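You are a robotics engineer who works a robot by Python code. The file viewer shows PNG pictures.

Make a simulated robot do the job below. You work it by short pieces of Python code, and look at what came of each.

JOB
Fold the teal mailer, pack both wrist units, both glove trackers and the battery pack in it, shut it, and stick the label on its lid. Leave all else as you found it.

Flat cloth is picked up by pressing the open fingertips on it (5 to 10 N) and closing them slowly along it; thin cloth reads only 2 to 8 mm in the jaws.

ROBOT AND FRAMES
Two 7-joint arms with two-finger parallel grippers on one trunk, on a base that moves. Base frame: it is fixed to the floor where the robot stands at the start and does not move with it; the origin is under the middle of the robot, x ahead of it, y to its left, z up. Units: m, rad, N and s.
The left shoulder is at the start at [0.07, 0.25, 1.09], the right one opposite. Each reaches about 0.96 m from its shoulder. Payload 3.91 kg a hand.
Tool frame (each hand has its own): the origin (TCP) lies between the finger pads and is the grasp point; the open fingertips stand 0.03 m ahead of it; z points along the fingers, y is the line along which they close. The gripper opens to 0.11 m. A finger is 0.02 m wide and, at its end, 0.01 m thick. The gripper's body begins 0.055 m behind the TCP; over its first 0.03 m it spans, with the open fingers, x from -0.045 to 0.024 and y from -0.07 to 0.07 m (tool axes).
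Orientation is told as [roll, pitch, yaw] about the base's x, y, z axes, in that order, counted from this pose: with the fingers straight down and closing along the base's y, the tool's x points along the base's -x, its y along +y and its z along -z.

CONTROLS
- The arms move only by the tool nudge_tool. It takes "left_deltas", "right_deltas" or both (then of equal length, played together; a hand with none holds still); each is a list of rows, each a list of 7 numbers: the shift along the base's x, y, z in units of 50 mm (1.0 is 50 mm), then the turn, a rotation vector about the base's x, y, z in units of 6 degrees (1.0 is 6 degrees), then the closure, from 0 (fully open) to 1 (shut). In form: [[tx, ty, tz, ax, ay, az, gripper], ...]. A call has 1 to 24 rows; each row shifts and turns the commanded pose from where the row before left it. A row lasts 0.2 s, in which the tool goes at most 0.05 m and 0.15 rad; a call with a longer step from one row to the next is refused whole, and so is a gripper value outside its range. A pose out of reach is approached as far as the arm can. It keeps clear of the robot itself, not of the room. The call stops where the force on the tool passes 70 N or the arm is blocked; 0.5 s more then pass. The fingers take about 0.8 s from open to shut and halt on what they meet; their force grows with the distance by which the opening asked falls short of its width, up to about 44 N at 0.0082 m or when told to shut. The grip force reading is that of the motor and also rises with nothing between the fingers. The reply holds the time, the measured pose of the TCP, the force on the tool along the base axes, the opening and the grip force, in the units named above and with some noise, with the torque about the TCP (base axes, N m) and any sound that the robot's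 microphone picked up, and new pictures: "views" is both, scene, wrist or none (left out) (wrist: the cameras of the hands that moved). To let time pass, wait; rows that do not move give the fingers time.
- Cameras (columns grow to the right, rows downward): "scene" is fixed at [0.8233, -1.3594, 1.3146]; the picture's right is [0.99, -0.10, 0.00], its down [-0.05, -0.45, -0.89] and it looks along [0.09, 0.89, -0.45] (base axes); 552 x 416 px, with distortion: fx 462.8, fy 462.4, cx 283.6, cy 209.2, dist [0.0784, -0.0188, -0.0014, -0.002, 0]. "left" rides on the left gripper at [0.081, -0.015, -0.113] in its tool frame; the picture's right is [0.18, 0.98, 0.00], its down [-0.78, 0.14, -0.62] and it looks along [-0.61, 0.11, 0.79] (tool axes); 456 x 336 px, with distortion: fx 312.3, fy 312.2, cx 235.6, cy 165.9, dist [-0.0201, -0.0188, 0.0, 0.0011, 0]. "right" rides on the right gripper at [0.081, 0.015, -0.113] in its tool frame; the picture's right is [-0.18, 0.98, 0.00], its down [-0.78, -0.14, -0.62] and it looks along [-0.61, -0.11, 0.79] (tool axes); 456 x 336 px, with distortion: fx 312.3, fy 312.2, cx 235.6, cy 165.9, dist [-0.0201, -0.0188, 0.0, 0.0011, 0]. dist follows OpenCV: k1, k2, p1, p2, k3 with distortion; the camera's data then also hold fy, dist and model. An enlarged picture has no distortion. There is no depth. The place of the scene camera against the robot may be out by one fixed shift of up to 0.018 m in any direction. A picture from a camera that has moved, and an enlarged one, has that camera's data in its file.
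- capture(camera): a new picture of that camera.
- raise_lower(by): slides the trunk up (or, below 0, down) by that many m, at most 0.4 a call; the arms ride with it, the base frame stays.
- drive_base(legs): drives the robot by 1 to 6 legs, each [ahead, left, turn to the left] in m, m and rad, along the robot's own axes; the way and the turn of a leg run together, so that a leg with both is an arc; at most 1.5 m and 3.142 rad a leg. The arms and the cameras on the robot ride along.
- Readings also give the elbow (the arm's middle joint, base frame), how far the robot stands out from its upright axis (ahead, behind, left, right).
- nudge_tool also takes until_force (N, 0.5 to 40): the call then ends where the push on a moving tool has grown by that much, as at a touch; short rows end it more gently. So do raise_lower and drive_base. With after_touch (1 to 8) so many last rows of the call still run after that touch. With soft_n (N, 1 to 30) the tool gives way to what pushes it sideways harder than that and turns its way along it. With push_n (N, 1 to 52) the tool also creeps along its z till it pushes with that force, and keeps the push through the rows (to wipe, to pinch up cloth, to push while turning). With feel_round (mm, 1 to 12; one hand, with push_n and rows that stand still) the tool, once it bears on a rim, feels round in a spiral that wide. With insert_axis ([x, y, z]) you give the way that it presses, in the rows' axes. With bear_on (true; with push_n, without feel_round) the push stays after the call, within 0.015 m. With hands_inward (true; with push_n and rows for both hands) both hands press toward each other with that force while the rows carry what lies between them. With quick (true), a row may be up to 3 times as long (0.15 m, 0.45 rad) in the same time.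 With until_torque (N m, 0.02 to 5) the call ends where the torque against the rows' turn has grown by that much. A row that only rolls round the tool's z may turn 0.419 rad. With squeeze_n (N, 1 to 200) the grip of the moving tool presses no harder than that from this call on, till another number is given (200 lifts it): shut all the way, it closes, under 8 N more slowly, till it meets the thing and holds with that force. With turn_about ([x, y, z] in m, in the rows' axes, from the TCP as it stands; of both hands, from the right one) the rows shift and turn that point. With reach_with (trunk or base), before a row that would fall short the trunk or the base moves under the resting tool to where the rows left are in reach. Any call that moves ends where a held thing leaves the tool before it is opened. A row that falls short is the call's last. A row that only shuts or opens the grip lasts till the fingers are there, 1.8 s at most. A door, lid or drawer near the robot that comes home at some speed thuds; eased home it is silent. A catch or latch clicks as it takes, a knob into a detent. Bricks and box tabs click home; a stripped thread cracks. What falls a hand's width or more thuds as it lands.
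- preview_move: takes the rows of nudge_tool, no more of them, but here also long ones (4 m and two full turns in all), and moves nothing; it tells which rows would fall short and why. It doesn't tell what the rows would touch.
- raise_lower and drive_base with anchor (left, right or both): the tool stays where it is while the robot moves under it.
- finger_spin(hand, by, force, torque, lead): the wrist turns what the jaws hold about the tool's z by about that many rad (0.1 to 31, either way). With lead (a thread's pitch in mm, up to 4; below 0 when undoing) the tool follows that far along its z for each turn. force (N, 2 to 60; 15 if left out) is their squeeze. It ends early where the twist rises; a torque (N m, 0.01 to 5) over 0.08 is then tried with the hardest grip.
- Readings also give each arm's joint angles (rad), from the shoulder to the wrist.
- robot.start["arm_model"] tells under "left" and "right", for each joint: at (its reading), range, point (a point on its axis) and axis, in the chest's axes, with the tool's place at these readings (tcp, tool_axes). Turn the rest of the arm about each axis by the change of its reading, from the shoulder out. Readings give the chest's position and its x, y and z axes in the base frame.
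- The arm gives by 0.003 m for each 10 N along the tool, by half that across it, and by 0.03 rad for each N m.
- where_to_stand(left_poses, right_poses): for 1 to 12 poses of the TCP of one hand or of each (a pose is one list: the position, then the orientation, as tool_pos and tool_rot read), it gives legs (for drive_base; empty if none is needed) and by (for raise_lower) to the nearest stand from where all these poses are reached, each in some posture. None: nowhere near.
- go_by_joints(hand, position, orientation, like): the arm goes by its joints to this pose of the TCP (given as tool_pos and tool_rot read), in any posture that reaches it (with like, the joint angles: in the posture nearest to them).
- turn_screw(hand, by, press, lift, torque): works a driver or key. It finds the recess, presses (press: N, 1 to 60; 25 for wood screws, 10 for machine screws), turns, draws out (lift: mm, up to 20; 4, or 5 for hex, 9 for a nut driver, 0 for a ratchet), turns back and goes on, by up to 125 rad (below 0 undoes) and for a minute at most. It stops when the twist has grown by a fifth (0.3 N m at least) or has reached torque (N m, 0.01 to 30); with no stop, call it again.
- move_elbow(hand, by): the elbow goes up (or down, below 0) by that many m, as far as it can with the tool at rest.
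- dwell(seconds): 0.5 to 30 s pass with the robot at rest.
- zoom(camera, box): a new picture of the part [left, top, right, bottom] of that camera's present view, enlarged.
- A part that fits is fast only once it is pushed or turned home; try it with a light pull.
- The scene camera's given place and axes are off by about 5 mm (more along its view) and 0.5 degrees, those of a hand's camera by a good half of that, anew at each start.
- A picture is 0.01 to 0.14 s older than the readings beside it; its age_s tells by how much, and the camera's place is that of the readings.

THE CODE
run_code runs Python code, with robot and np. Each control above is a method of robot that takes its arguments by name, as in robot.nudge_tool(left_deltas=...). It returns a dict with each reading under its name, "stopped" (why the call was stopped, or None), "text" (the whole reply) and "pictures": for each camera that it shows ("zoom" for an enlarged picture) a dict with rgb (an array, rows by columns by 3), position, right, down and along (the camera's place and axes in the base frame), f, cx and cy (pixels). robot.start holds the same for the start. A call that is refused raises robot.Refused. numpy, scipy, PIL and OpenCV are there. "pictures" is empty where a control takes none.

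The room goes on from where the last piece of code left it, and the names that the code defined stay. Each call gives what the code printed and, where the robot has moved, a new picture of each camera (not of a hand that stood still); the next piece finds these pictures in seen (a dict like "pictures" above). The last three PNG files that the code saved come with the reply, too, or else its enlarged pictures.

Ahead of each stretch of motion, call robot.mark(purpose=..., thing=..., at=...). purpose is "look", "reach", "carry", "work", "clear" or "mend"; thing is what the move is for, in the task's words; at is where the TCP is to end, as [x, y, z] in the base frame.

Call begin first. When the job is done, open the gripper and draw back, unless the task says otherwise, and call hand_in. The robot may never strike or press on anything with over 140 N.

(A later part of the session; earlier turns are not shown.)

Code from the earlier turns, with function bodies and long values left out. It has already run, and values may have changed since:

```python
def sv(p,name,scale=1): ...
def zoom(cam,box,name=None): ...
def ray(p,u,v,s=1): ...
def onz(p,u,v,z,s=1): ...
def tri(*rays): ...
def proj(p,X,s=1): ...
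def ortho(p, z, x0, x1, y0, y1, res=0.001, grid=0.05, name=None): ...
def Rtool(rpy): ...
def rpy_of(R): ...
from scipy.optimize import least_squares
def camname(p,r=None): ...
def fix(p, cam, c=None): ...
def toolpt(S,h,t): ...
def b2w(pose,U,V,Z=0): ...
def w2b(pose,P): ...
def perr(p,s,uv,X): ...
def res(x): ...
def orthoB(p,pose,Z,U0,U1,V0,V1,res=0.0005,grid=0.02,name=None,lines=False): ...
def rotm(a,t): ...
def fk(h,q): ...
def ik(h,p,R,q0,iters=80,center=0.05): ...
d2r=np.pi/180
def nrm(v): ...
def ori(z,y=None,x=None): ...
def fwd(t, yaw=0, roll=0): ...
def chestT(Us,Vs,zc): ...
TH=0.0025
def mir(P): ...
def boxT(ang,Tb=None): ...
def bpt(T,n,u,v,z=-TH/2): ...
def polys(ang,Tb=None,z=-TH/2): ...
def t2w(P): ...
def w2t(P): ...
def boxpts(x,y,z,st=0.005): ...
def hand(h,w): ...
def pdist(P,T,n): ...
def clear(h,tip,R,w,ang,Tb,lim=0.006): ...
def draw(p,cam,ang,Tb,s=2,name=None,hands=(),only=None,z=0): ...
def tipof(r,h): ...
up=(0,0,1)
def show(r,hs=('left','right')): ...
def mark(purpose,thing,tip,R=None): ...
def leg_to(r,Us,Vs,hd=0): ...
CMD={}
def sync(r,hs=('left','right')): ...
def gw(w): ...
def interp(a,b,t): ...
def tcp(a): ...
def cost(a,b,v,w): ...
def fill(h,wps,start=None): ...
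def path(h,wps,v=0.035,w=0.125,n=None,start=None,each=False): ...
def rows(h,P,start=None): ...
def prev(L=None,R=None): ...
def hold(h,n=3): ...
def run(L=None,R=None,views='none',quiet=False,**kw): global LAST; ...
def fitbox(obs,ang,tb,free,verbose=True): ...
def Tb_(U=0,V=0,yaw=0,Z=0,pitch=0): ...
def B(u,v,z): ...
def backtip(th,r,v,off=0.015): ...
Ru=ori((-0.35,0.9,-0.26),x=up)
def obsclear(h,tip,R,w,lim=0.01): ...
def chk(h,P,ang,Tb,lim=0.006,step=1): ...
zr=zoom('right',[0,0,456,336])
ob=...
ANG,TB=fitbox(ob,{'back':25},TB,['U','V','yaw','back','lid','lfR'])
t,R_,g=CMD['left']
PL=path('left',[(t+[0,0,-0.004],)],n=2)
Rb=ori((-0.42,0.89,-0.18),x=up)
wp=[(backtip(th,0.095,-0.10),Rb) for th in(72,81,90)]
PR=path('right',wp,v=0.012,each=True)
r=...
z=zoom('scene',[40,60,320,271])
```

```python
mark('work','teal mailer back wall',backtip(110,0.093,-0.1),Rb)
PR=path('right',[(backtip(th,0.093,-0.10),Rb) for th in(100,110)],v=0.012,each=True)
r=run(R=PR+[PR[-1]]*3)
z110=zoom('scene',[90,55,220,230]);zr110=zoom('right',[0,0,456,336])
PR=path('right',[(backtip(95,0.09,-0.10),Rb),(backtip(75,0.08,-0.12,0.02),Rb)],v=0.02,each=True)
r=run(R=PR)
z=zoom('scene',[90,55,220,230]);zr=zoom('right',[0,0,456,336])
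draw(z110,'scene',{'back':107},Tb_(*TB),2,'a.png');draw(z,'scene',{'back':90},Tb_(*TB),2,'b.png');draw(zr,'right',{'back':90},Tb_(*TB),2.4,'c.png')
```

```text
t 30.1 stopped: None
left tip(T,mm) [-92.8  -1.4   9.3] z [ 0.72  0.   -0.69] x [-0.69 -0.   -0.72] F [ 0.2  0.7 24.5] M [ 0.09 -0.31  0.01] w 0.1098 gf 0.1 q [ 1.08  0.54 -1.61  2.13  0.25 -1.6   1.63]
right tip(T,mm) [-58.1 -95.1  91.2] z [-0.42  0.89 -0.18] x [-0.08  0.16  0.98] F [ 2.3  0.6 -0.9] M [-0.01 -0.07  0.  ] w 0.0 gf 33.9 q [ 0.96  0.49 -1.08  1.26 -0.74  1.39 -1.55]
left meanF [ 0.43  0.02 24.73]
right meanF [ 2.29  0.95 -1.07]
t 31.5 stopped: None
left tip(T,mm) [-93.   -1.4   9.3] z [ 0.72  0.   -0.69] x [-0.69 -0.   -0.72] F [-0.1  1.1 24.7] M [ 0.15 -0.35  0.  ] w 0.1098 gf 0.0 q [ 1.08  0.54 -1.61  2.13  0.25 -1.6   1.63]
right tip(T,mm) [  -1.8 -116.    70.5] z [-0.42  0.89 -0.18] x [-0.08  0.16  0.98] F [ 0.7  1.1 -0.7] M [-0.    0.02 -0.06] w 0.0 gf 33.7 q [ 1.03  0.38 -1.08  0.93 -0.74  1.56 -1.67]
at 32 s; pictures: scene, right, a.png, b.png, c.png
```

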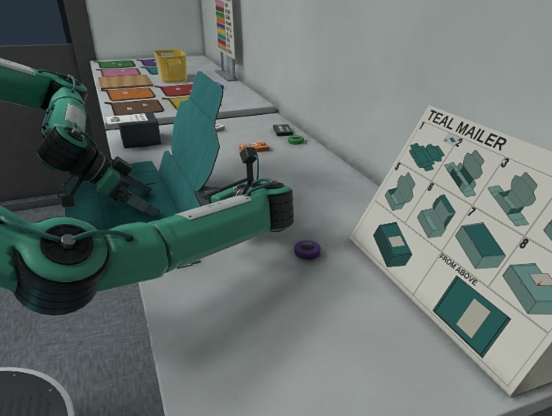

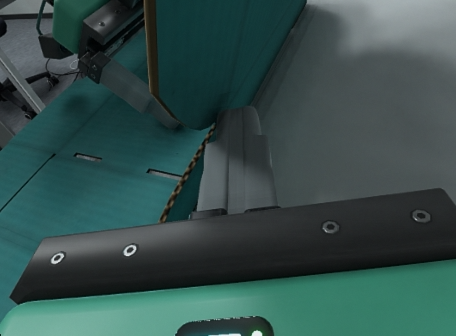

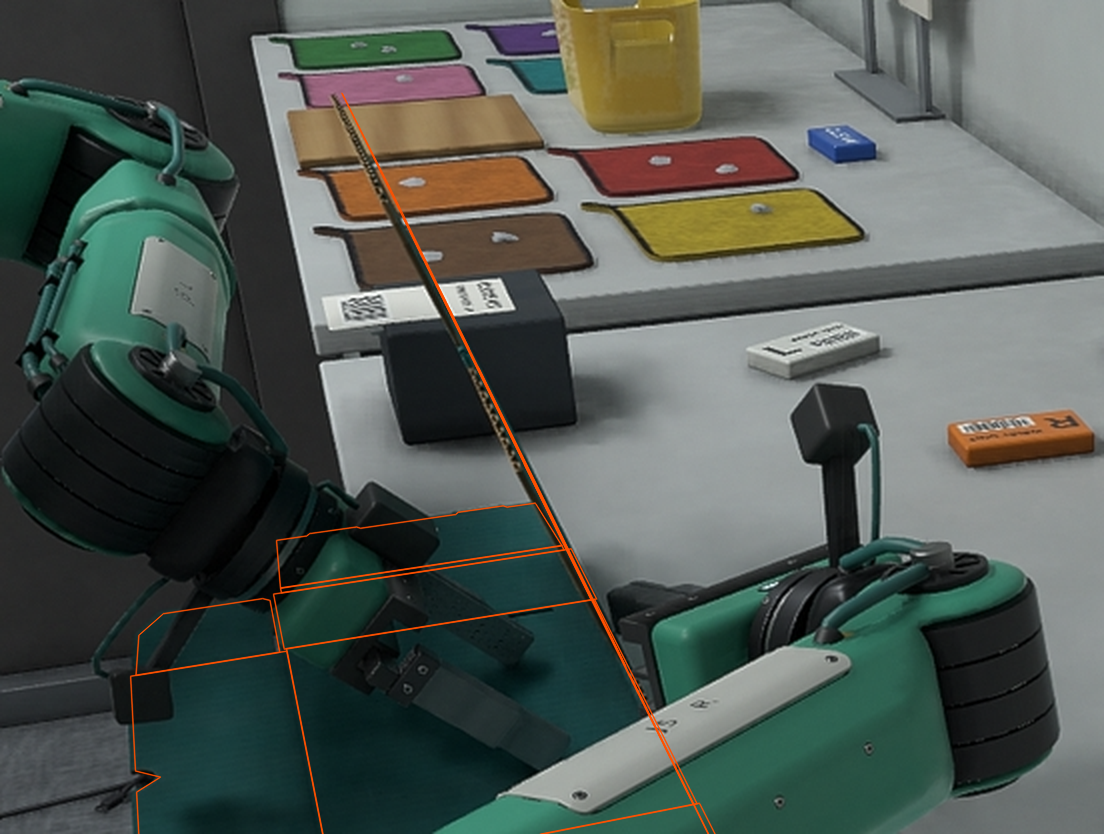

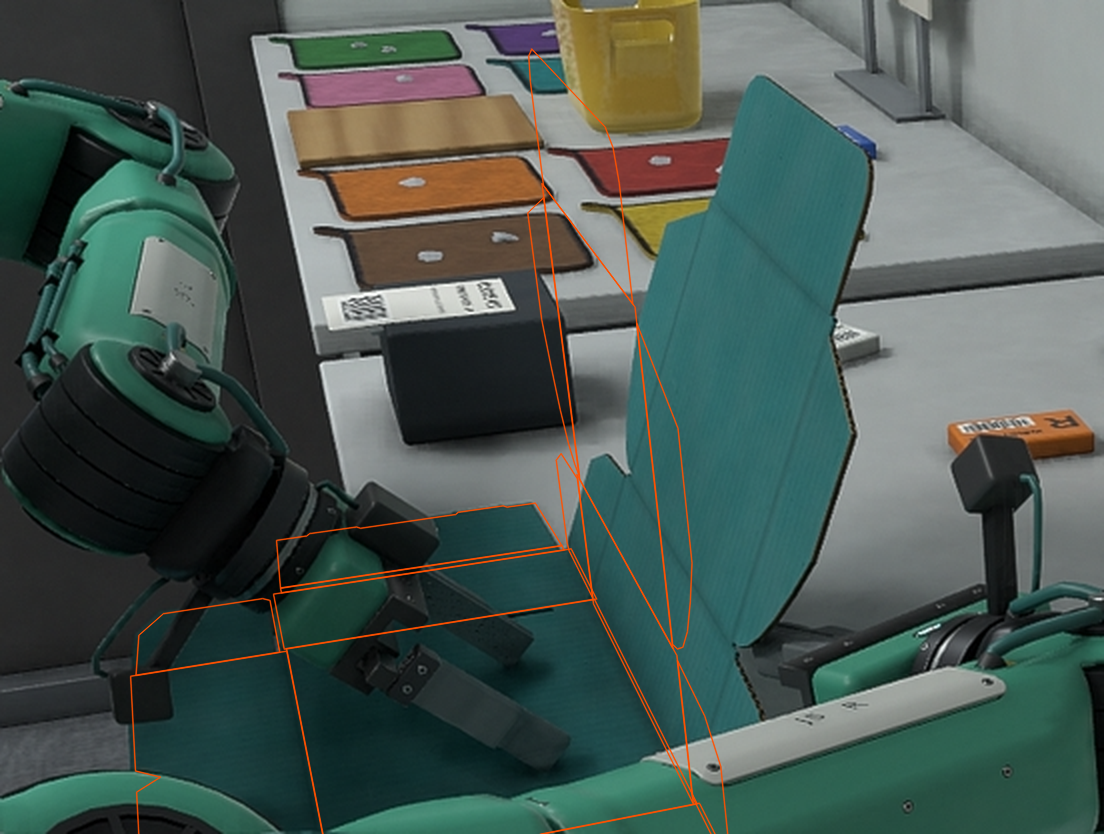

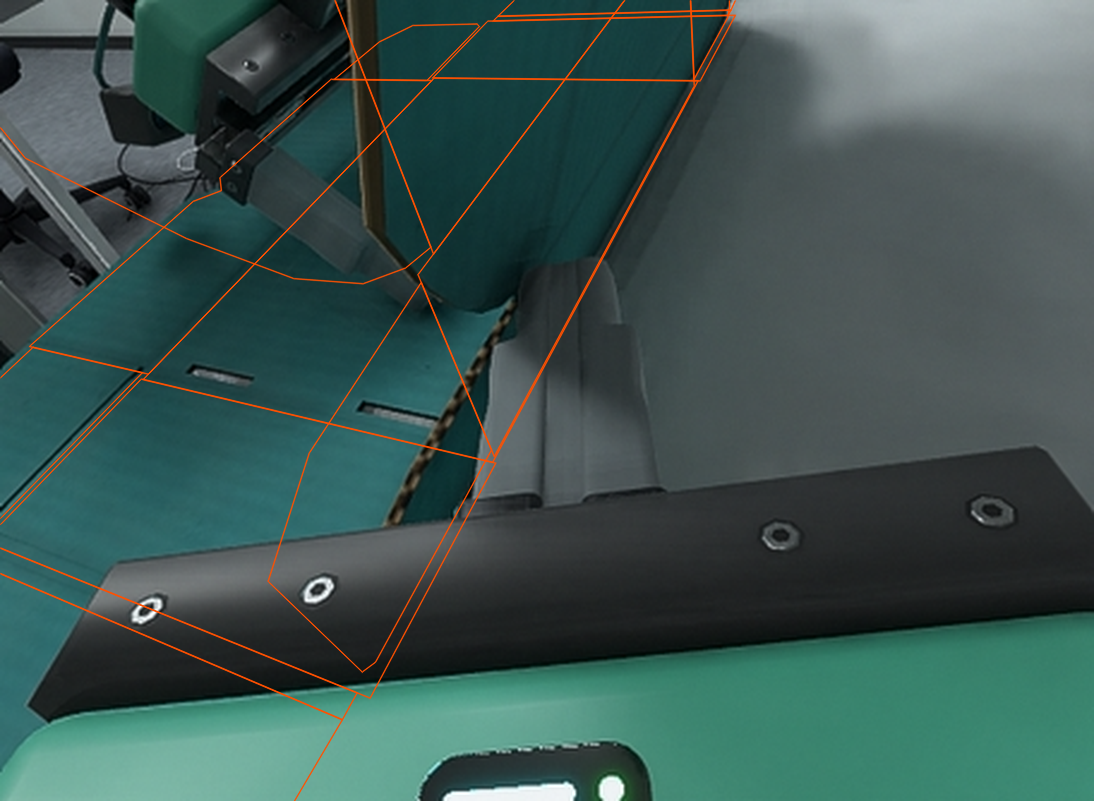

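```python
r=robot.dwell(seconds=1.5);LAST=r;show(r);print(r['text'])
ob=[('scene',z,2,(707,211),'lid',310,112),('scene',z,2,(830,319),'lid',310,-112),('scene',z,2,(667,223),'lfL',279.5,178.4),('scene',z,2,(592,459),'beL',136.4,195),('scene',z,2,(735,647),'back',154.5,-120),('scene',z,2,(853,434),'lfR',279.5,-178.4)]
ANG,_=fitbox(ob,{'back':70},TB,['back','lid','lfR'])
print(clear('right',*tipof(r,'right'),0,ANG,Tb_(*TB),0.01))
z2_=zoom('scene',[90,55,220,230]);draw(z2_,'scene',ANG,Tb_(*TB),2,'a.png')
```

```text
t 33.0 stopped: None
left tip(T,mm) [-93.   -1.4   9.3] z [ 0.72  0.   -0.69] x [-0.69 -0.   -0.72] F [ 0.   0.4 24.4] M [ 0.13 -0.38  0.03] w 0.1098 gf 0.2 q [ 1.08  0.54 -1.61  2.13  0.25 -1.6   1.63]
right tip(T,mm) [  -1.9 -116.1   70.6] z [-0.42  0.89 -0.18] x [-0.08  0.16  0.98] F [ 1.8 -0.9 -1.1] M [-0.03 -0.    0.  ] w 0.0 gf 33.9 q [ 1.03  0.38 -1.08  0.93 -0.74  1.56 -1.67]
time: 33.0
left_tool_pos: [0.5992, -0.3706, 0.8311]
left_tool_rot: [0.001, -0.81, 0.283]
left_ft_force: [-0.1, 0.4, 24.4]
left_mean force: [-0.28, 0.03, 24.65]
left_wrist_torque: [0.23, -0.33, 0.03]
left_gripper_width: 0.1098
left_gripper_force: 0.2
left_joint angles: [1.082, 0.536, -1.614, 2.126, 0.248, -1.597, 1.628]
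left_elbow: [0.3657, -0.0538, 0.9812]
right_tool_pos: [0.7587, -0.4718, 0.8772]
right_tool_rot: [0.013, 1.388, -0.839]
right_ft_force: [2.0, -0.4, -1.1]
right_mean force: [1.17, 0.28, -0.77]
right_wrist_torque: [-0.03, -0.01, 0.0]
right_gripper_width: 0.0
right_gripper_force: 33.9
right_joint angles: [1.026, 0.377, -1.075, 0.929, -0.742, 1.559, -1.672]
right_elbow: [0.5953, -0.8372, 0.9623]
trunk travel left (down, up): [-0.582, 0.358]
robot x, y, heading: [0.1036, -0.5772, 0.257]
stands out: [0.791, 0.29, 0.504, 0.466]
chest position: [0.11, -0.5738, 1.1472]
chest axes: [[0.9665, 0.2568, -0.0024], [-0.2568, 0.9665, 0.0004], [0.0025, 0.0002, 1.0]]
{'back': 70.1, 'lid': -1.7, 'lfR': 0.8} res mm [ 1.7 -7.3  0.9 -0.4 -0.6 -0.1 -0.3  0.5 -0.3  2.9  0.1 -0.2]
['tip+/lid:9', 'tip+/lfR:6', 'tip-/back:5', 'tip-/lid:8', 'tip-/beR:4', 'tip-/lfR:-1', 'fin-/beR:9', 'fin-/lfR:1']
at 33 s; pictures: scene, a.png
```

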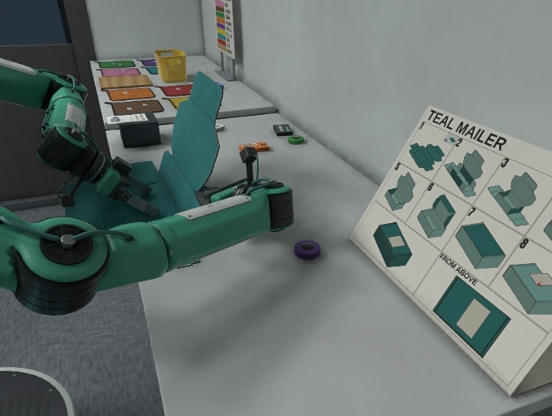

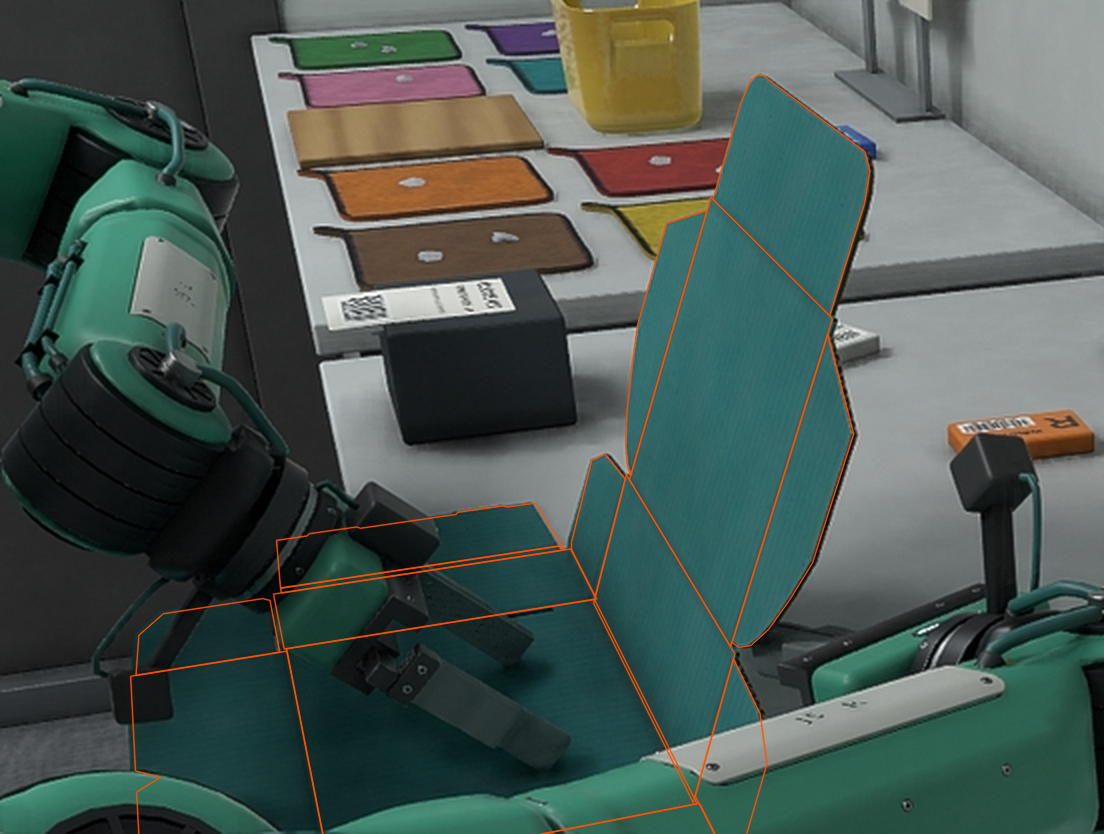

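```python
mark('work','teal mailer back wall',backtip(50,0.092,-0.12,0.02),Rb)
PR=path('right',[(backtip(58,0.09,-0.12,0.02),Rb)],v=0.012,each=True)
r=run(R=PR+[PR[-1]]*5)
za=zoom('scene',[120,60,270,230]);draw(za,'scene',{'back':54},Tb_(*TB),2,'a.png')
if np.linalg.norm(r['right_mean force'])>0.7:
    PR=path('right',[(backtip(45,0.093,-0.12,0.02),Rb)],v=0.012,each=True)
    r=run(R=PR+[PR[-1]]*5)
    z=zoom('scene',[120,60,270,230]);draw(z,'scene',{'back':42},Tb_(*TB),2,'b.png')
```

```text
t 35.3 stopped: None
left tip(T,mm) [-92.9  -1.3   9.3] z [ 0.72  0.   -0.69] x [-0.69 -0.   -0.72] F [-0.9 -0.4 24.5] M [ 0.11 -0.4  -0.01] w 0.1098 gf 0.0 q [ 1.08  0.54 -1.61  2.13  0.25 -1.6   1.63]
right tip(T,mm) [  24.  -114.2   64.5] z [-0.42  0.89 -0.18] x [-0.08  0.16  0.98] F [ 0.5  0.3 -0.2] M [-0.05  0.01 -0.03] w 0.0 gf 34.2 q [ 1.07  0.29 -1.08  0.73 -0.75  1.64 -1.74]
left meanF [-0.06 -0.28 24.47]
right meanF [ 0.81  0.02 -0.33]
t 36.8 stopped: None
left tip(T,mm) [-92.9  -1.2   9.3] z [ 0.72  0.   -0.69] x [-0.69 -0.   -0.72] F [-0.2  0.1 24.1] M [ 0.14 -0.35  0.01] w 0.1098 gf 0.0 q [ 1.08  0.54 -1.61  2.13  0.25 -1.6   1.63]
right tip(T,mm) [  41.6 -113.7   49.3] z [-0.42  0.89 -0.18] x [-0.08  0.16  0.98] F [-0.1 -0.4 -0.1] M [ 0.    0.   -0.01] w 0.0 gf 34.1 q [ 1.11  0.21 -1.09  0.54 -0.77  1.71 -1.82]
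left meanF [ 0.13 -0.02 24.45]
right meanF [ 0.05 -0.07 -0.29]
at 37 s; pictures: scene, right, a.png, b.png
```

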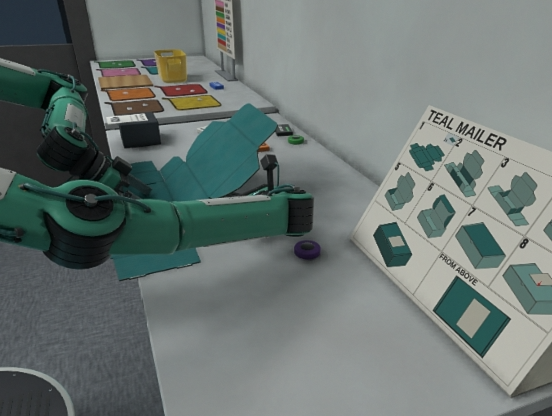

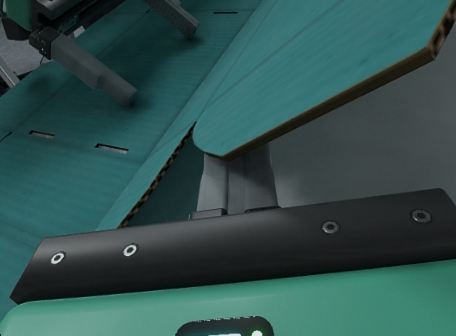

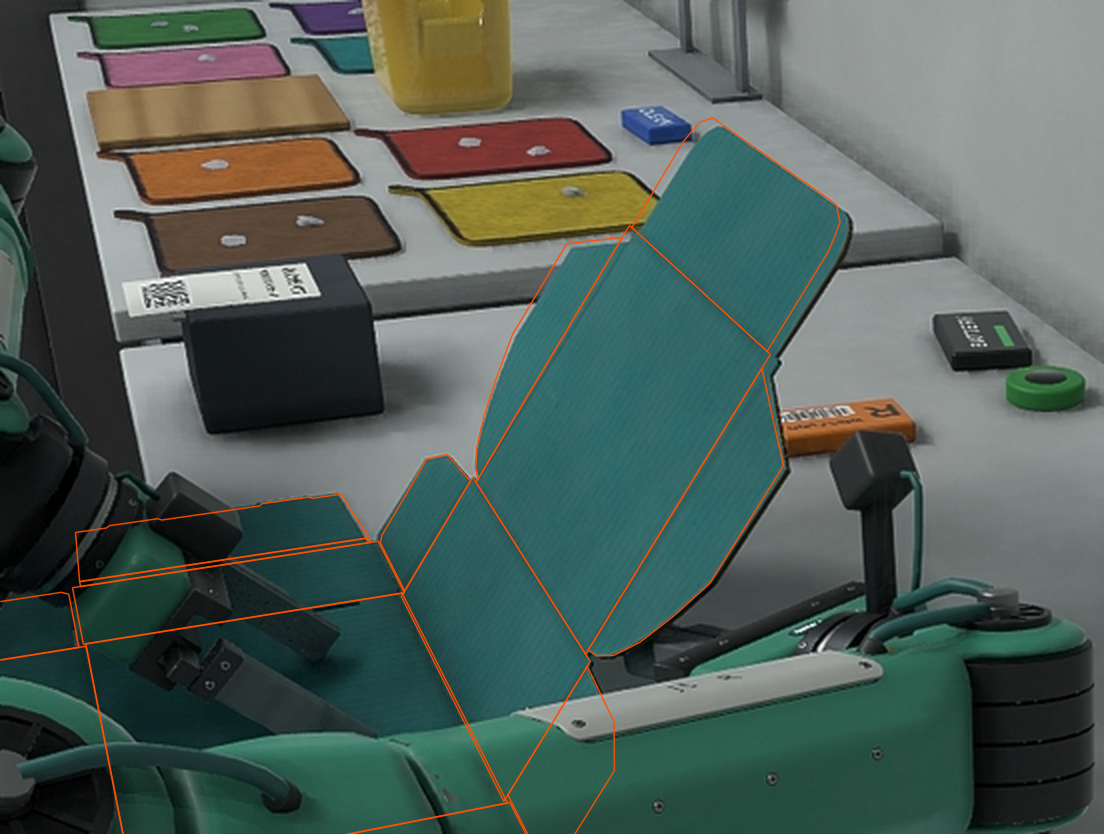

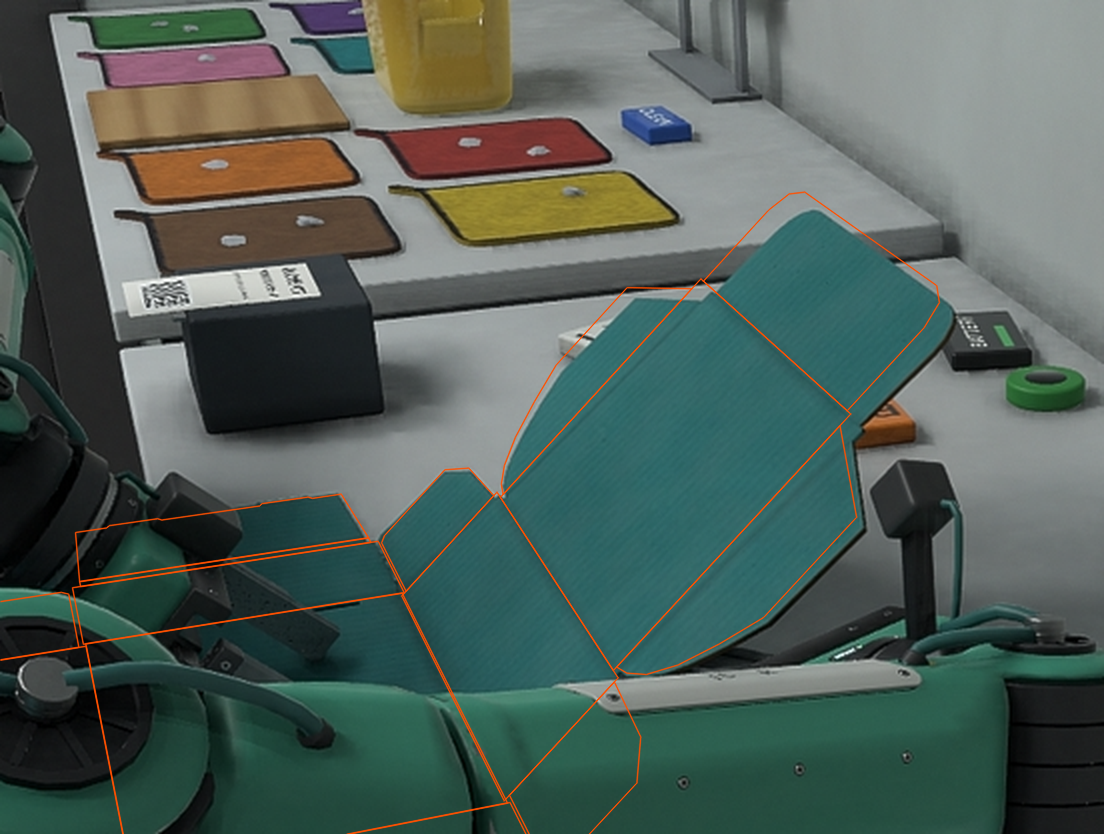

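```python
Lh=B(0.047,0.243,0.007);RL=rotm([0,0,1],TB[2]*d2r)@fwd(45)
def Rback(th):
    k=np.clip((th-110)/50,0,1);return ori(np.array((-0.42,0.89,-0.18))*(1-k)+np.array((-0.1,0.93,-0.35))*k,x=up)
for th,rr in ((50,.105),(65,.12),(80,.135),(95,.14),(110,.14),(125,.135),(140,.125),(150,.115),(160,.11),(170,.11)):
    tip=backtip(th,rr,-0.095,0.012)
    print(th,np.round(tip,3),clear('right',tip,Rback(th),0,{'back':th},Tb_(*TB),0.006),[c for c in clear('left',Lh,RL,0.04,{'back':th},Tb_(*TB),0.015)+obsclear('left',Lh,RL,0.04) if 'iwL' not in c and 'table' not in c and 'stL' not in c and 'owL' not in c])
t,R_,g=CMD['left']
PL=path('left',[(t+[0,0,0.03],),(Lh+[0,0,0.018],RL,gw(0.04)),(Lh+[0,0,0.004],)],each=True)
PR=path('right',[(backtip(th,rr,-0.095,0.012),Rback(th)) for th,rr in ((50,.105),(65,.12),(80,.135),(95,.14),(110,.14),(125,.135),(140,.125),(150,.115),(160,.11))],each=True)
prev(L=PL);prev(R=PR)
```

```text
50 [ 0.036 -0.089  0.072] ['tip+/lid:4', 'tip-/lid:-1', 'tip-/lfR:0', 'fin-/lid:4', 'fin-/lfR:-1', 'body/lfR:-1'] []
65 [ 0.021 -0.09   0.103] ['tip+/lid:6', 'tip-/lid:-1', 'tip-/lfR:2', 'fin-/lid:6', 'fin-/lfR:-0', 'body/lfR:0'] []
80 [-0.006 -0.091  0.13 ] ['tip-/lid:-1', 'tip-/lfR:5', 'fin-/lfR:3', 'body/lfR:4'] []
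95 [-0.041 -0.091  0.14 ] ['tip-/lid:2', 'fin-/lfR:6'] []
110 [-0.077 -0.092  0.135] ['tip-/lid:-0', 'tip-/lfR:5', 'fin-/lfR:5'] []
125 [-0.108 -0.093  0.116] ['tip+/lid:6', 'tip-/lid:-1', 'tip-/lfR:3', 'fin-/lfR:3'] []
140 [-0.129 -0.094  0.089] ['tip+/lid:4', 'tip-/lid:-1', 'tip-/lfR:2', 'fin-/lfR:2'] ['fin-/beL:12', 'body/lfL:11']
150 [-0.134 -0.094  0.067] ['tip+/lid:3', 'tip-/lid:-1', 'tip-/lfR:2', 'fin-/lfR:3'] ['fin-/beL:12', 'body/lfL:9']
160 [-0.14  -0.094  0.048] ['tip+/lid:2', 'tip-/lid:-1', 'tip-/lfR:3', 'fin-/lfR:5'] ['fin-/beL:12']
170 [-0.147 -0.094  0.03 ] ['tip+/lid:2', 'tip-/lid:0', 'tip-/lfR:5'] ['fin-/beL:13']
every row is in reach
every row is in reach
at 37 s; pictures: scene
```

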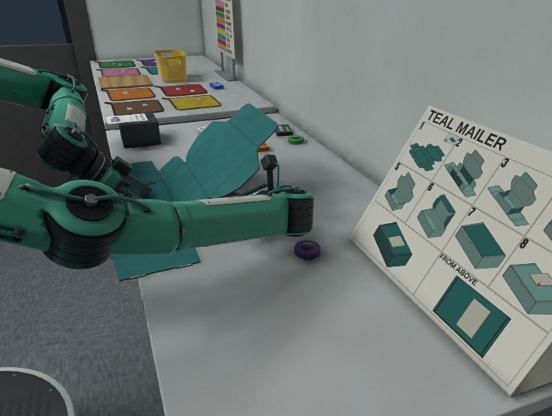

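```python
mark('work','teal mailer (hold it down)',Lh,RL)
PL2=path('left',[(Lh+[0,0,-0.0095],)],start=PL[-1],v=0.005)
r=run(L=PL+PL2+[PL2[-1]]*2)
mark('work','teal mailer back wall',backtip(158,.11,-0.095,0.012),Rback(158))
PR=path('right',[(backtip(th,rr,v,0.013),Rback(th)) for th,rr,v in ((52,.10,-.115),(65,.115,-.11),(80,.13,-.1),(95,.14,-.095),(110,.14,-.095),(125,.135,-.095))],each=True,v=0.022)
r=run(R=PR+[PR[-1]]*5)
z=zoom('scene',[40,60,320,271]);draw(z,'scene',{'back':124},Tb_(*TB),2,'a.png')
```

```text
t 39.9 stopped: None
left tip(T,mm) [-80.1 246.1   9.3] z [ 0.72  0.01 -0.69] x [-0.69 -0.02 -0.72] F [ 0.5 -0.4 26. ] M [ 0.08 -0.4  -0.03] w 0.0399 gf 0.0 q [ 1.08  1.2  -1.59  2.22  0.28 -1.06  1.46]
right tip(T,mm) [  41.3 -113.6   49. ] z [-0.42  0.89 -0.18] x [-0.08  0.16  0.98] F [-0.1  0.1 -0.6] M [-0.02 -0.02  0.  ] w 0.0 gf 33.6 q [ 1.11  0.21 -1.09  0.54 -0.77  1.71 -1.81]
left meanF [-0.38  0.72 23.44]
right meanF [ 0.01 -0.39  0.14]
t 43.2 stopped: None
left tip(T,mm) [-81.9 244.6   7.8] z [ 0.72  0.01 -0.69] x [-0.69 -0.01 -0.72] F [-0.9 -0.1 24.4] M [ 0.06 -0.4   0.02] w 0.0399 gf 0.4 q [ 1.08  1.2  -1.6   2.22  0.28 -1.06  1.46]
right tip(T,mm) [-107.9  -93.7  115.6] z [-0.33  0.91 -0.23] x [-0.08  0.22  0.97] F [ 1.9 -3.6  0. ] M [-0.03 -0.01  0.01] w 0.0 gf 33.5 q [ 0.92  0.64 -1.08  1.58 -0.8   1.17 -1.39]
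left meanF [-0.47  0.11 24.57]
right meanF [ 1.52 -3.27  0.3 ]
at 43 s; pictures: scene, right, left, a.png
```

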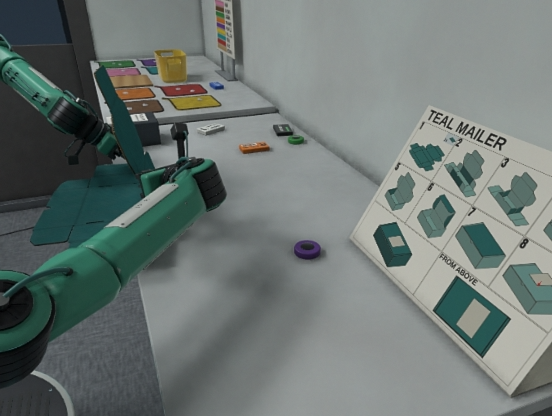

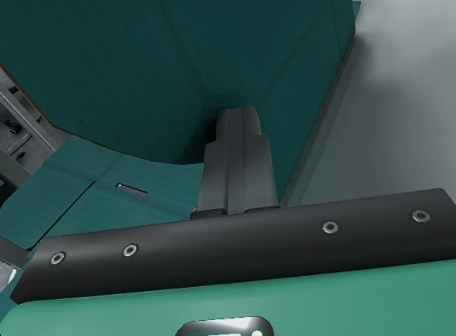

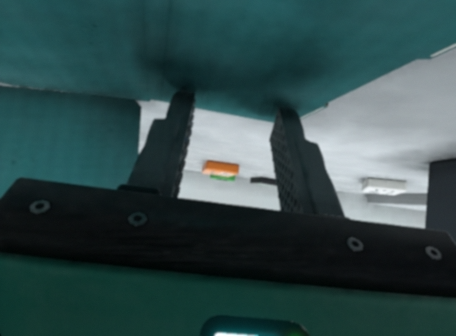

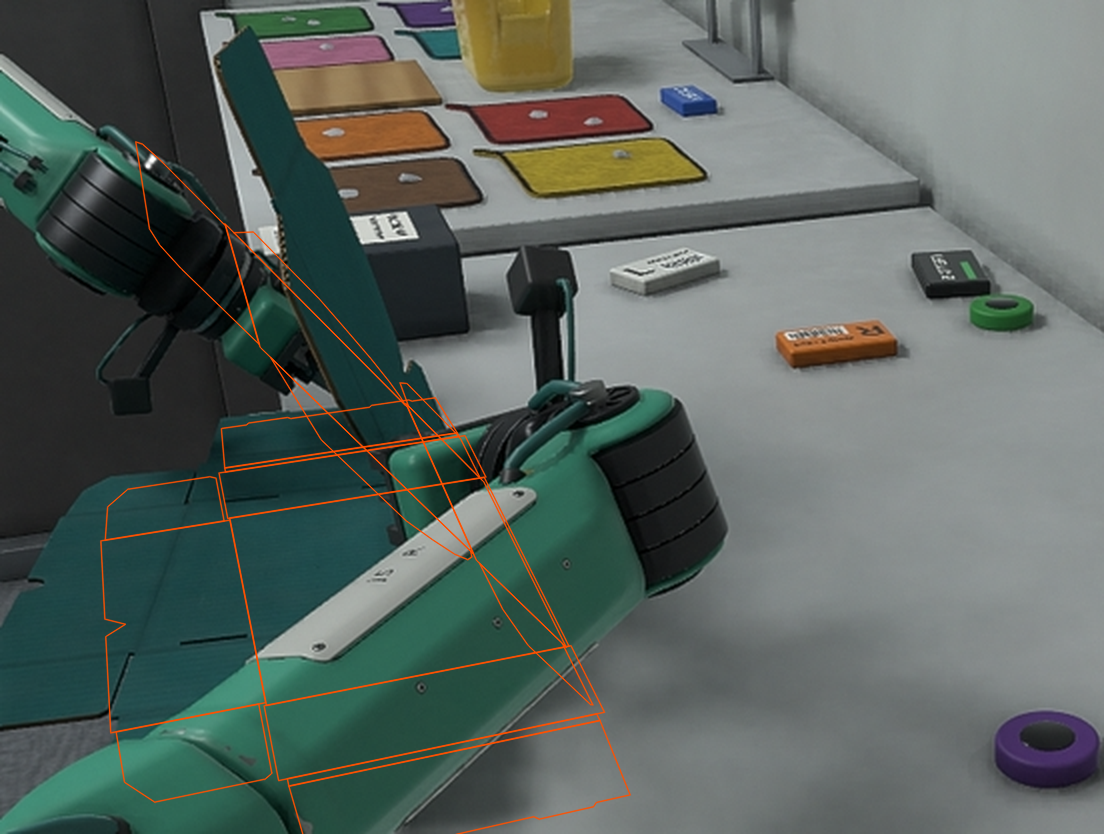

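```python
z=zoom('scene',[20,60,220,260]);sv(z,'a.png',2)
zr=zoom('right',[0,0,456,336]);zl=zoom('left',[0,0,456,336])
ANG={'back':104};TB1=[-0.165,0.012,-10,0]
draw(z,'scene',ANG,Tb_(*TB1),2,'a.png');draw(zr,'right',ANG,Tb_(*TB1),2.4,'b.png');draw(zl,'left',ANG,Tb_(*TB1),2.4,'c.png')
```

```text
at 43 s; pictures: a.png, b.png, c.png
```

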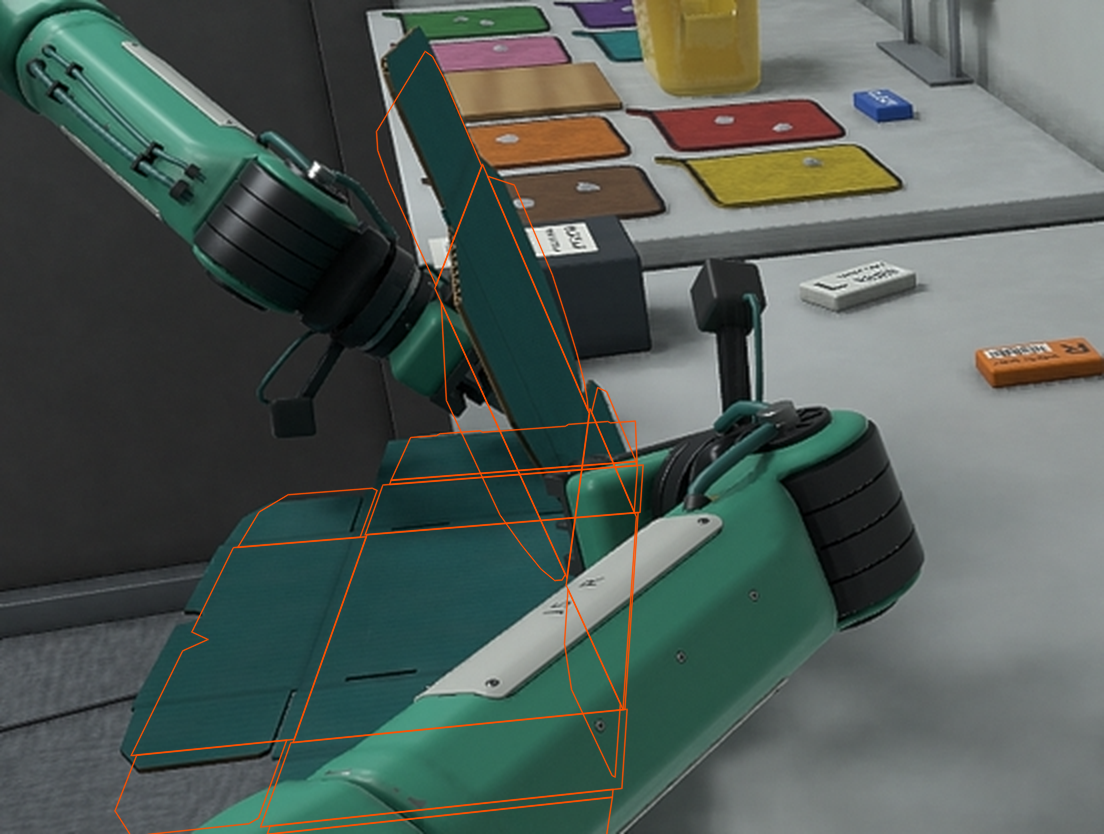

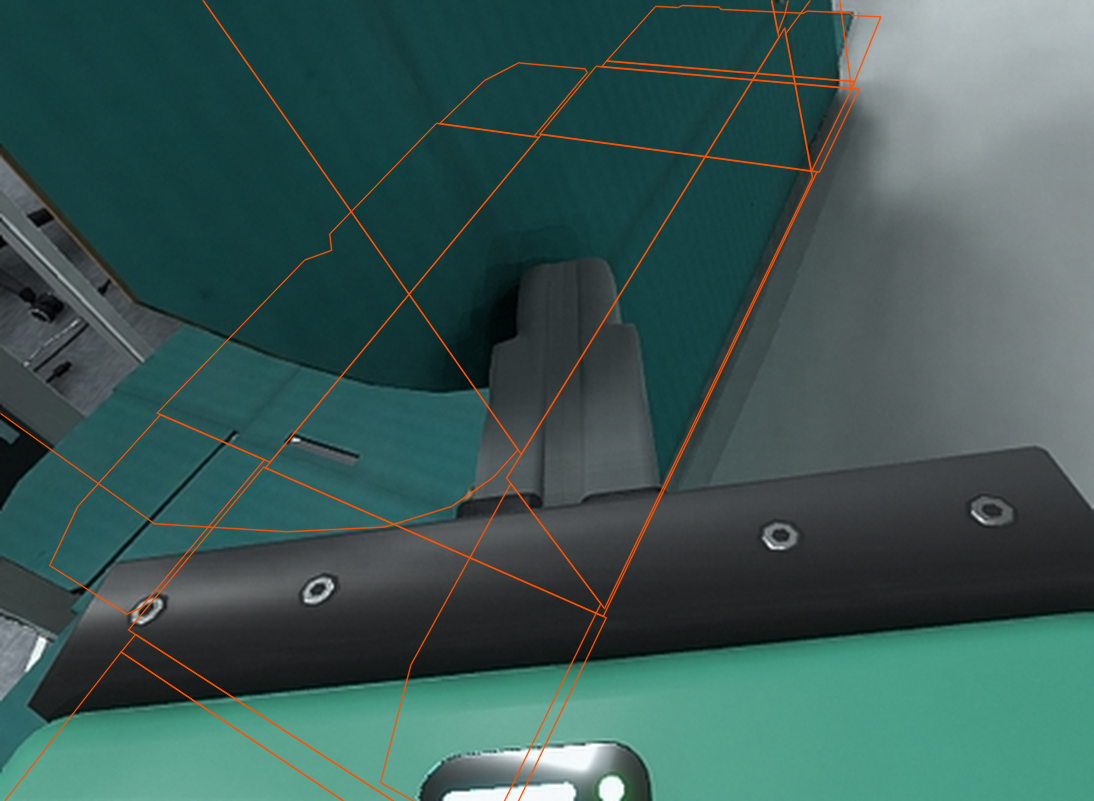

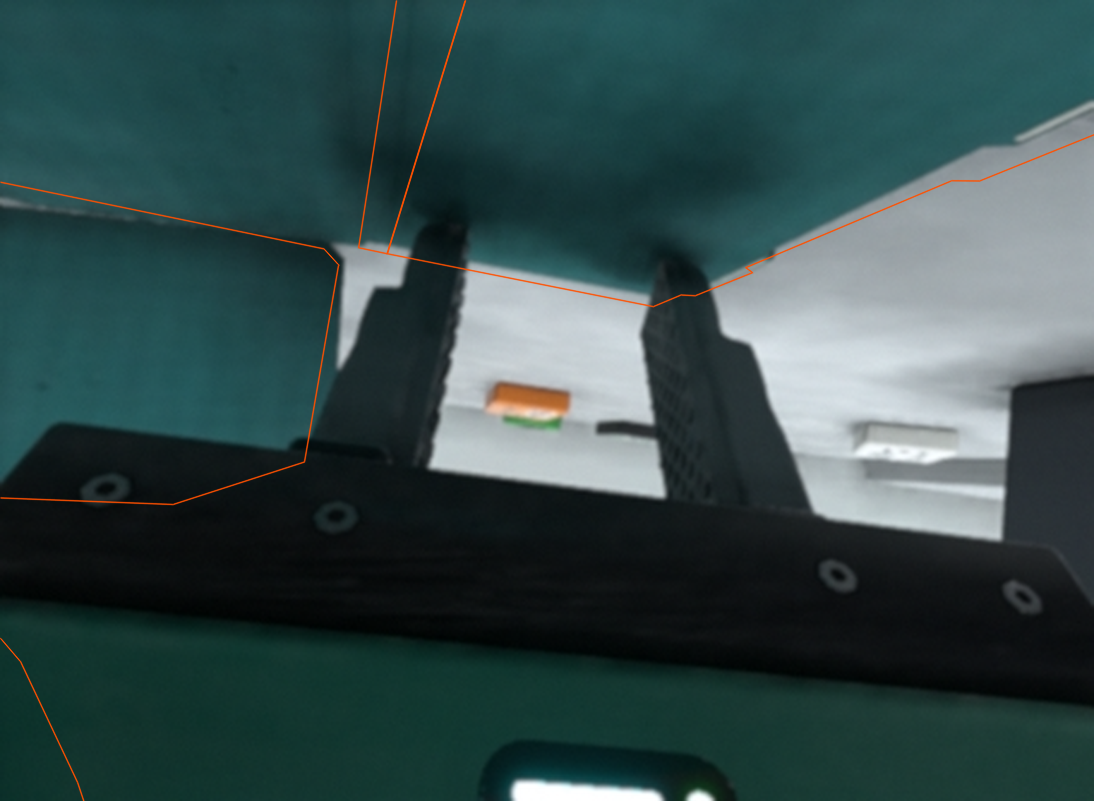

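```python
def TbA(tb,a):
    M=Tb_(*tb)
    for key,v in(('r2',0.2025),('r1',0.123)):
        R=rotm([1,0,0],-a.get(key,0)*d2r);p=np.array([0,v,-TH/2]);Q=np.eye(4);Q[:3,:3]=R;Q[:3,3]=p-R@p;M=M@Q
    return M
def full(a):
    a=dict(a)
    if 'r1' in a:a['owL']=a['r1']
    if 'r2' in a:a['stL']=a['iwL']=a['r2']/2
    return a
def fitbox(obs,ang,tb,free,verbose=True):
    keys=['U','V','yaw','Z']
    def unpack(x):
        a=dict(ang);t=list(tb)
        for k,v in zip(free,x):
            if k in keys:t[keys.index(k)]=v
            else:a[k]=v
        return full(a),t
    def f(x):
        a,t=unpack(x);T=boxT(a,TbA(t,a));o=[]
        for ob in obs:
            cam,p,s,uv,n,u,v=ob[:7];zz=ob[7] if len(ob)>7 else 0
            o+=list(perr(fix(p,cam),s,uv,t2w(bpt(T,n,u,v,zz)))*1e3)
        return np.array(o)
    x0=[tb[keys.index(k)] if k in keys else ang.get(k,0) for k in free]
    so=least_squares(f,x0,x_scale=[0.001 if k in('U','V','Z') else 1 for k in free],loss='soft_l1',f_scale=1.5);a,t=unpack(so.x)
    if verbose: print({k:round(float(v),4 if k in('U','V','Z') else 1) for k,v in zip(free,so.x)},'res mm',np.round(so.fun,1))
    return a,t
ob=[('scene',z,2,(388,440),'iwL',-73.5,278.5),('scene',z,2,(121,750),'feR',-149.5,-171),('scene',z,2,(138,768),'feR',-136.8,-195),('scene',z,2,(265,754),'feR',-86.5,-195),('scene',z,2,(293,690),'base',-81,-121),
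('scene',z,2,(346,677),'base',-58,-115),('scene',z,2,(415,670),'base',-26,-115),('scene',z,2,(393,528),'base',-58,118),('scene',z,2,(361,497),'base',-81,123+0*1),
('right',zr,2.4,(235,433),'base',-81,-121),('right',zr,2.4,(137,302),'lfR',222,-178.4),('right',zr,2.4,(853,14),'iwL',73.5,278.5),('left',zl,2.4,(340,258),'beL',86.5,195),('left',zl,2.4,(340,365),'beL',136.4,195),('scene',z,2,(591,380),'beL',136.4,195),('scene',z,2,(513,191),'lfL',279.5,178.4),('scene',z,2,(447,224),'lid',310,-112)]
ob=[o for o in ob if o[3]!=(361,497)]
ANG,TB1=fitbox(ob,{'back':104,'r1':5,'r2':3},[-0.165,0.012,-10,0],['U','V','yaw','back','lid','r1','r2','owR'])
draw(z,'scene',ANG,TbA(TB1,ANG),2,'a.png');draw(zr,'right',ANG,TbA(TB1,ANG),2.4,'b.png')
for h in('left','right'):print(clear(h,*tipof(r,h),r[h+'_gripper_width'],ANG,TbA(TB1,ANG)))
```

```text
{'U': -0.1631, 'V': 0.0102, 'yaw': -6.8, 'back': 104.6, 'lid': -1.1, 'r1': 2.1, 'r2': 3.8, 'owR': 0.0} res mm [ 0.1  1.3 -1.   0.1 -0.1  0.4 -2.6 -0.2  1.1 -0.7  0.5  0.5  0.3 -0.1 -0.3  0.9  0.   0.8 -0.1  1.6  3.  -0.3  3.2 -2.1  0.1 19.2  0.3  7.6 -6.4
 -7.3  0.4 -6.4]
['tip+/iwL:1', 'tip+/table:3', 'tip-/stL:5', 'tip-/iwL:1', 'tip-/table:3']
['tip-/back:4', 'tip-/lid:-1', 'tip-/lfR:-1', 'fin-/lfR:5']
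at 43 s; pictures: a.png, b.png
```

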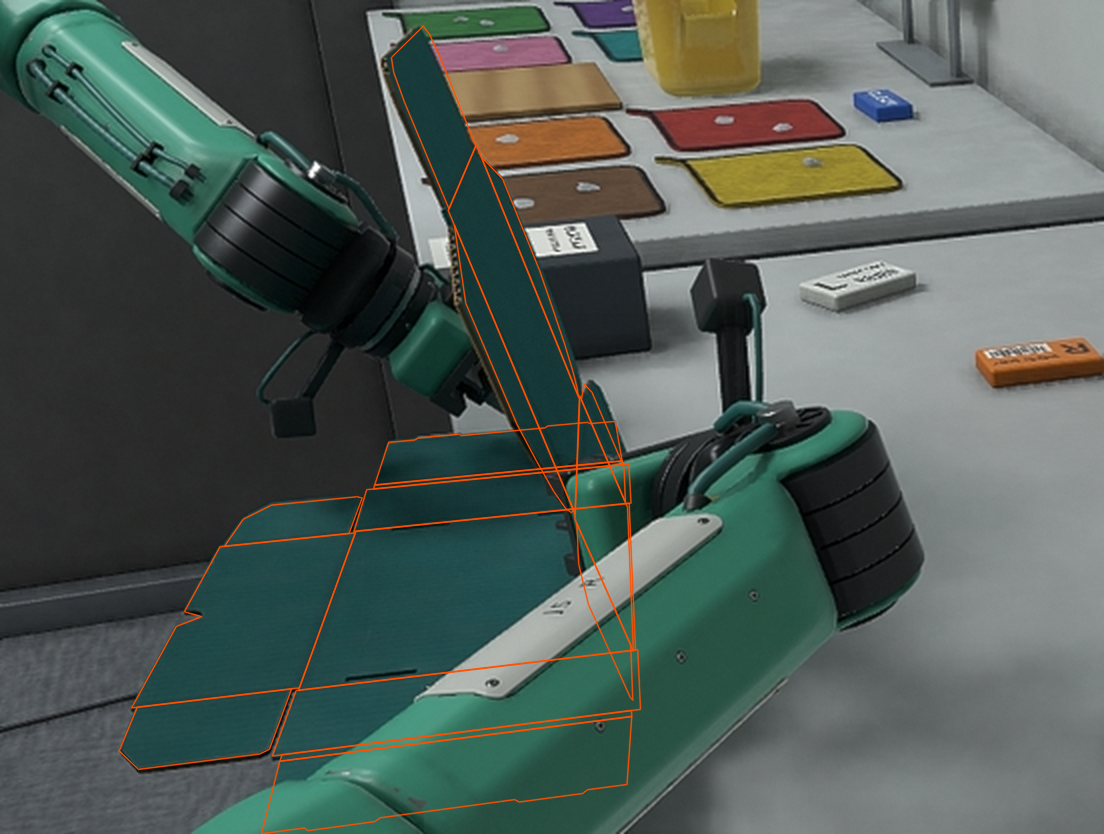

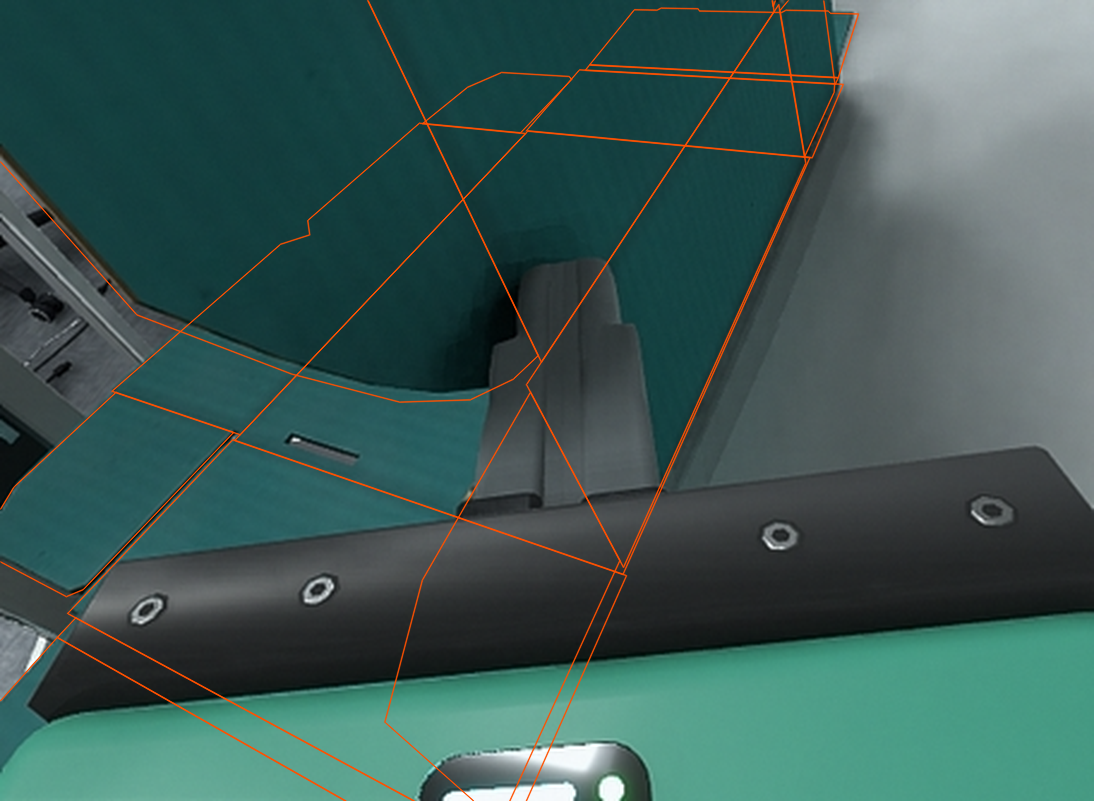

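```python
TIPV=np.array([[x,y,0.0] for x in(-.009,.009) for y in(-.009,.009)])
def outn(T,n): return -T[n][:3,2]
def tip_on(T,n,u,v,R,gap=0.0,V=TIPV):
    """tip centre so that the foremost tip corner touches the panel's outer face at (u,v)"""
    no=outn(T,n);W=V@R.T;k=np.argmin(W@no)
    return bpt(T,n,u,v,-TH-gap)-W[k],k
def roll_path(n,u,v,angs,Rs,tbm,g=1.0,sub=4,V=TIPV,gaps=None):
    """no-slip path of the tip over a list of angle dicts and hand orientations"""
    out=[];T=boxT(angs[0],tbm);tip,k=tip_on(T,n,u,v,Rs[0],V=V);out.append((tip,Rs[0],g));uv=np.array([u,v],float)
    for i in range(len(angs)-1):
        for s in np.linspace(0,1,sub+1)[1:]:
            a={key:angs[i].get(key,0)*(1-s)+angs[i+1].get(key,0)*s for key in set(angs[i])|set(angs[i+1])}
            R=interp((0*tip,Rs[i],0),(0*tip,Rs[i+1],0),s)[1];T=boxT(a,tbm);W=V@R.T;k2=np.argmin(W@outn(T,n))
            if k2!=k: uv+=1e3*(T[n][:3,:3].T@(W[k2]-W[k]))[:2];k=k2
            tip=bpt(T,n,*uv,-TH)-W[k]
        out.append((tip,R,g))
    return out,uv
T=boxT(ANG,TbA(TB1,ANG));tipR,RR=tipof(r,'right')
loc=np.linalg.inv(T['lid'])@np.append(tipR,1);print('tip in lid frame',loc)
def tipfrom(a,tb): return (boxT(full(a),TbA(tb,a))['lid']@loc)[:3]
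TBF=[-0.113,0.0,0,0]
wp=[(tipfrom({'back':95,'r1':1,'r2':1.5},TB1)+[0,-0.003,0],),(tipfrom({'back':80},TB1)+[0,-0.003,0],Rb),(tipfrom({'back':60},TB1)+[0,-0.003,0],),(tipfrom({'back':42},TB1)+[0.003,-0.003,0],)]
TB=TBF;wp.append((backtip(33,0.105,-0.118,0.02),Ru))
PR=path('right',wp,v=0.02,each=True)
print(np.round([p[0] for p in PR],3));chk('right',PR[-1:],{'back':37},Tb_(*TBF))
mark('mend','teal mailer',PR[-1][0],Ru)
r=run(R=PR[:-3]+[PR[-4]]*2)
z=zoom('scene',[20,80,280,276]);draw(z,'scene',{'back':40},Tb_(*TB1),2,'a.png')
```

```text
tip in lid frame [ 0.1681 -0.1073 -0.0111  1.    ]
[[-0.101 -0.099  0.108]
 [-0.094 -0.105  0.1  ]
 [-0.083 -0.108  0.092]
 [-0.072 -0.112  0.084]
 [-0.058 -0.113  0.077]
 [-0.044 -0.115  0.071]
 [-0.033 -0.116  0.061]
 [-0.022 -0.117  0.051]
 [-0.004 -0.117  0.048]
 [ 0.013 -0.118  0.046]
 [ 0.031 -0.118  0.044]
 [ 0.048 -0.118  0.042]
 [ 0.065 -0.118  0.039]]
t 45.9 stopped: None
left tip(T,mm) [-81.8 245.    7.8] z [ 0.72  0.01 -0.69] x [-0.69 -0.01 -0.72] F [-0.6 -1.  24.8] M [ 0.08 -0.38  0.  ] w 0.0399 gf 0.1 q [ 1.07  1.2  -1.6   2.22  0.28 -1.06  1.46]
right tip(T,mm) [  12.7 -116.4   47.6] z [-0.4   0.89 -0.21] x [-0.08  0.19  0.98] F [-0.6  1.4 -0.8] M [ 0.01 -0.   -0.01] w 0.0 gf 34.0 q [ 1.04  0.33 -1.09  0.82 -0.77  1.57 -1.73]
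left meanF [-0.16 -0.23 25.39]
right meanF [ 0.5  -0.17 -0.5 ]
at 46 s; pictures: scene, right, a.png
```

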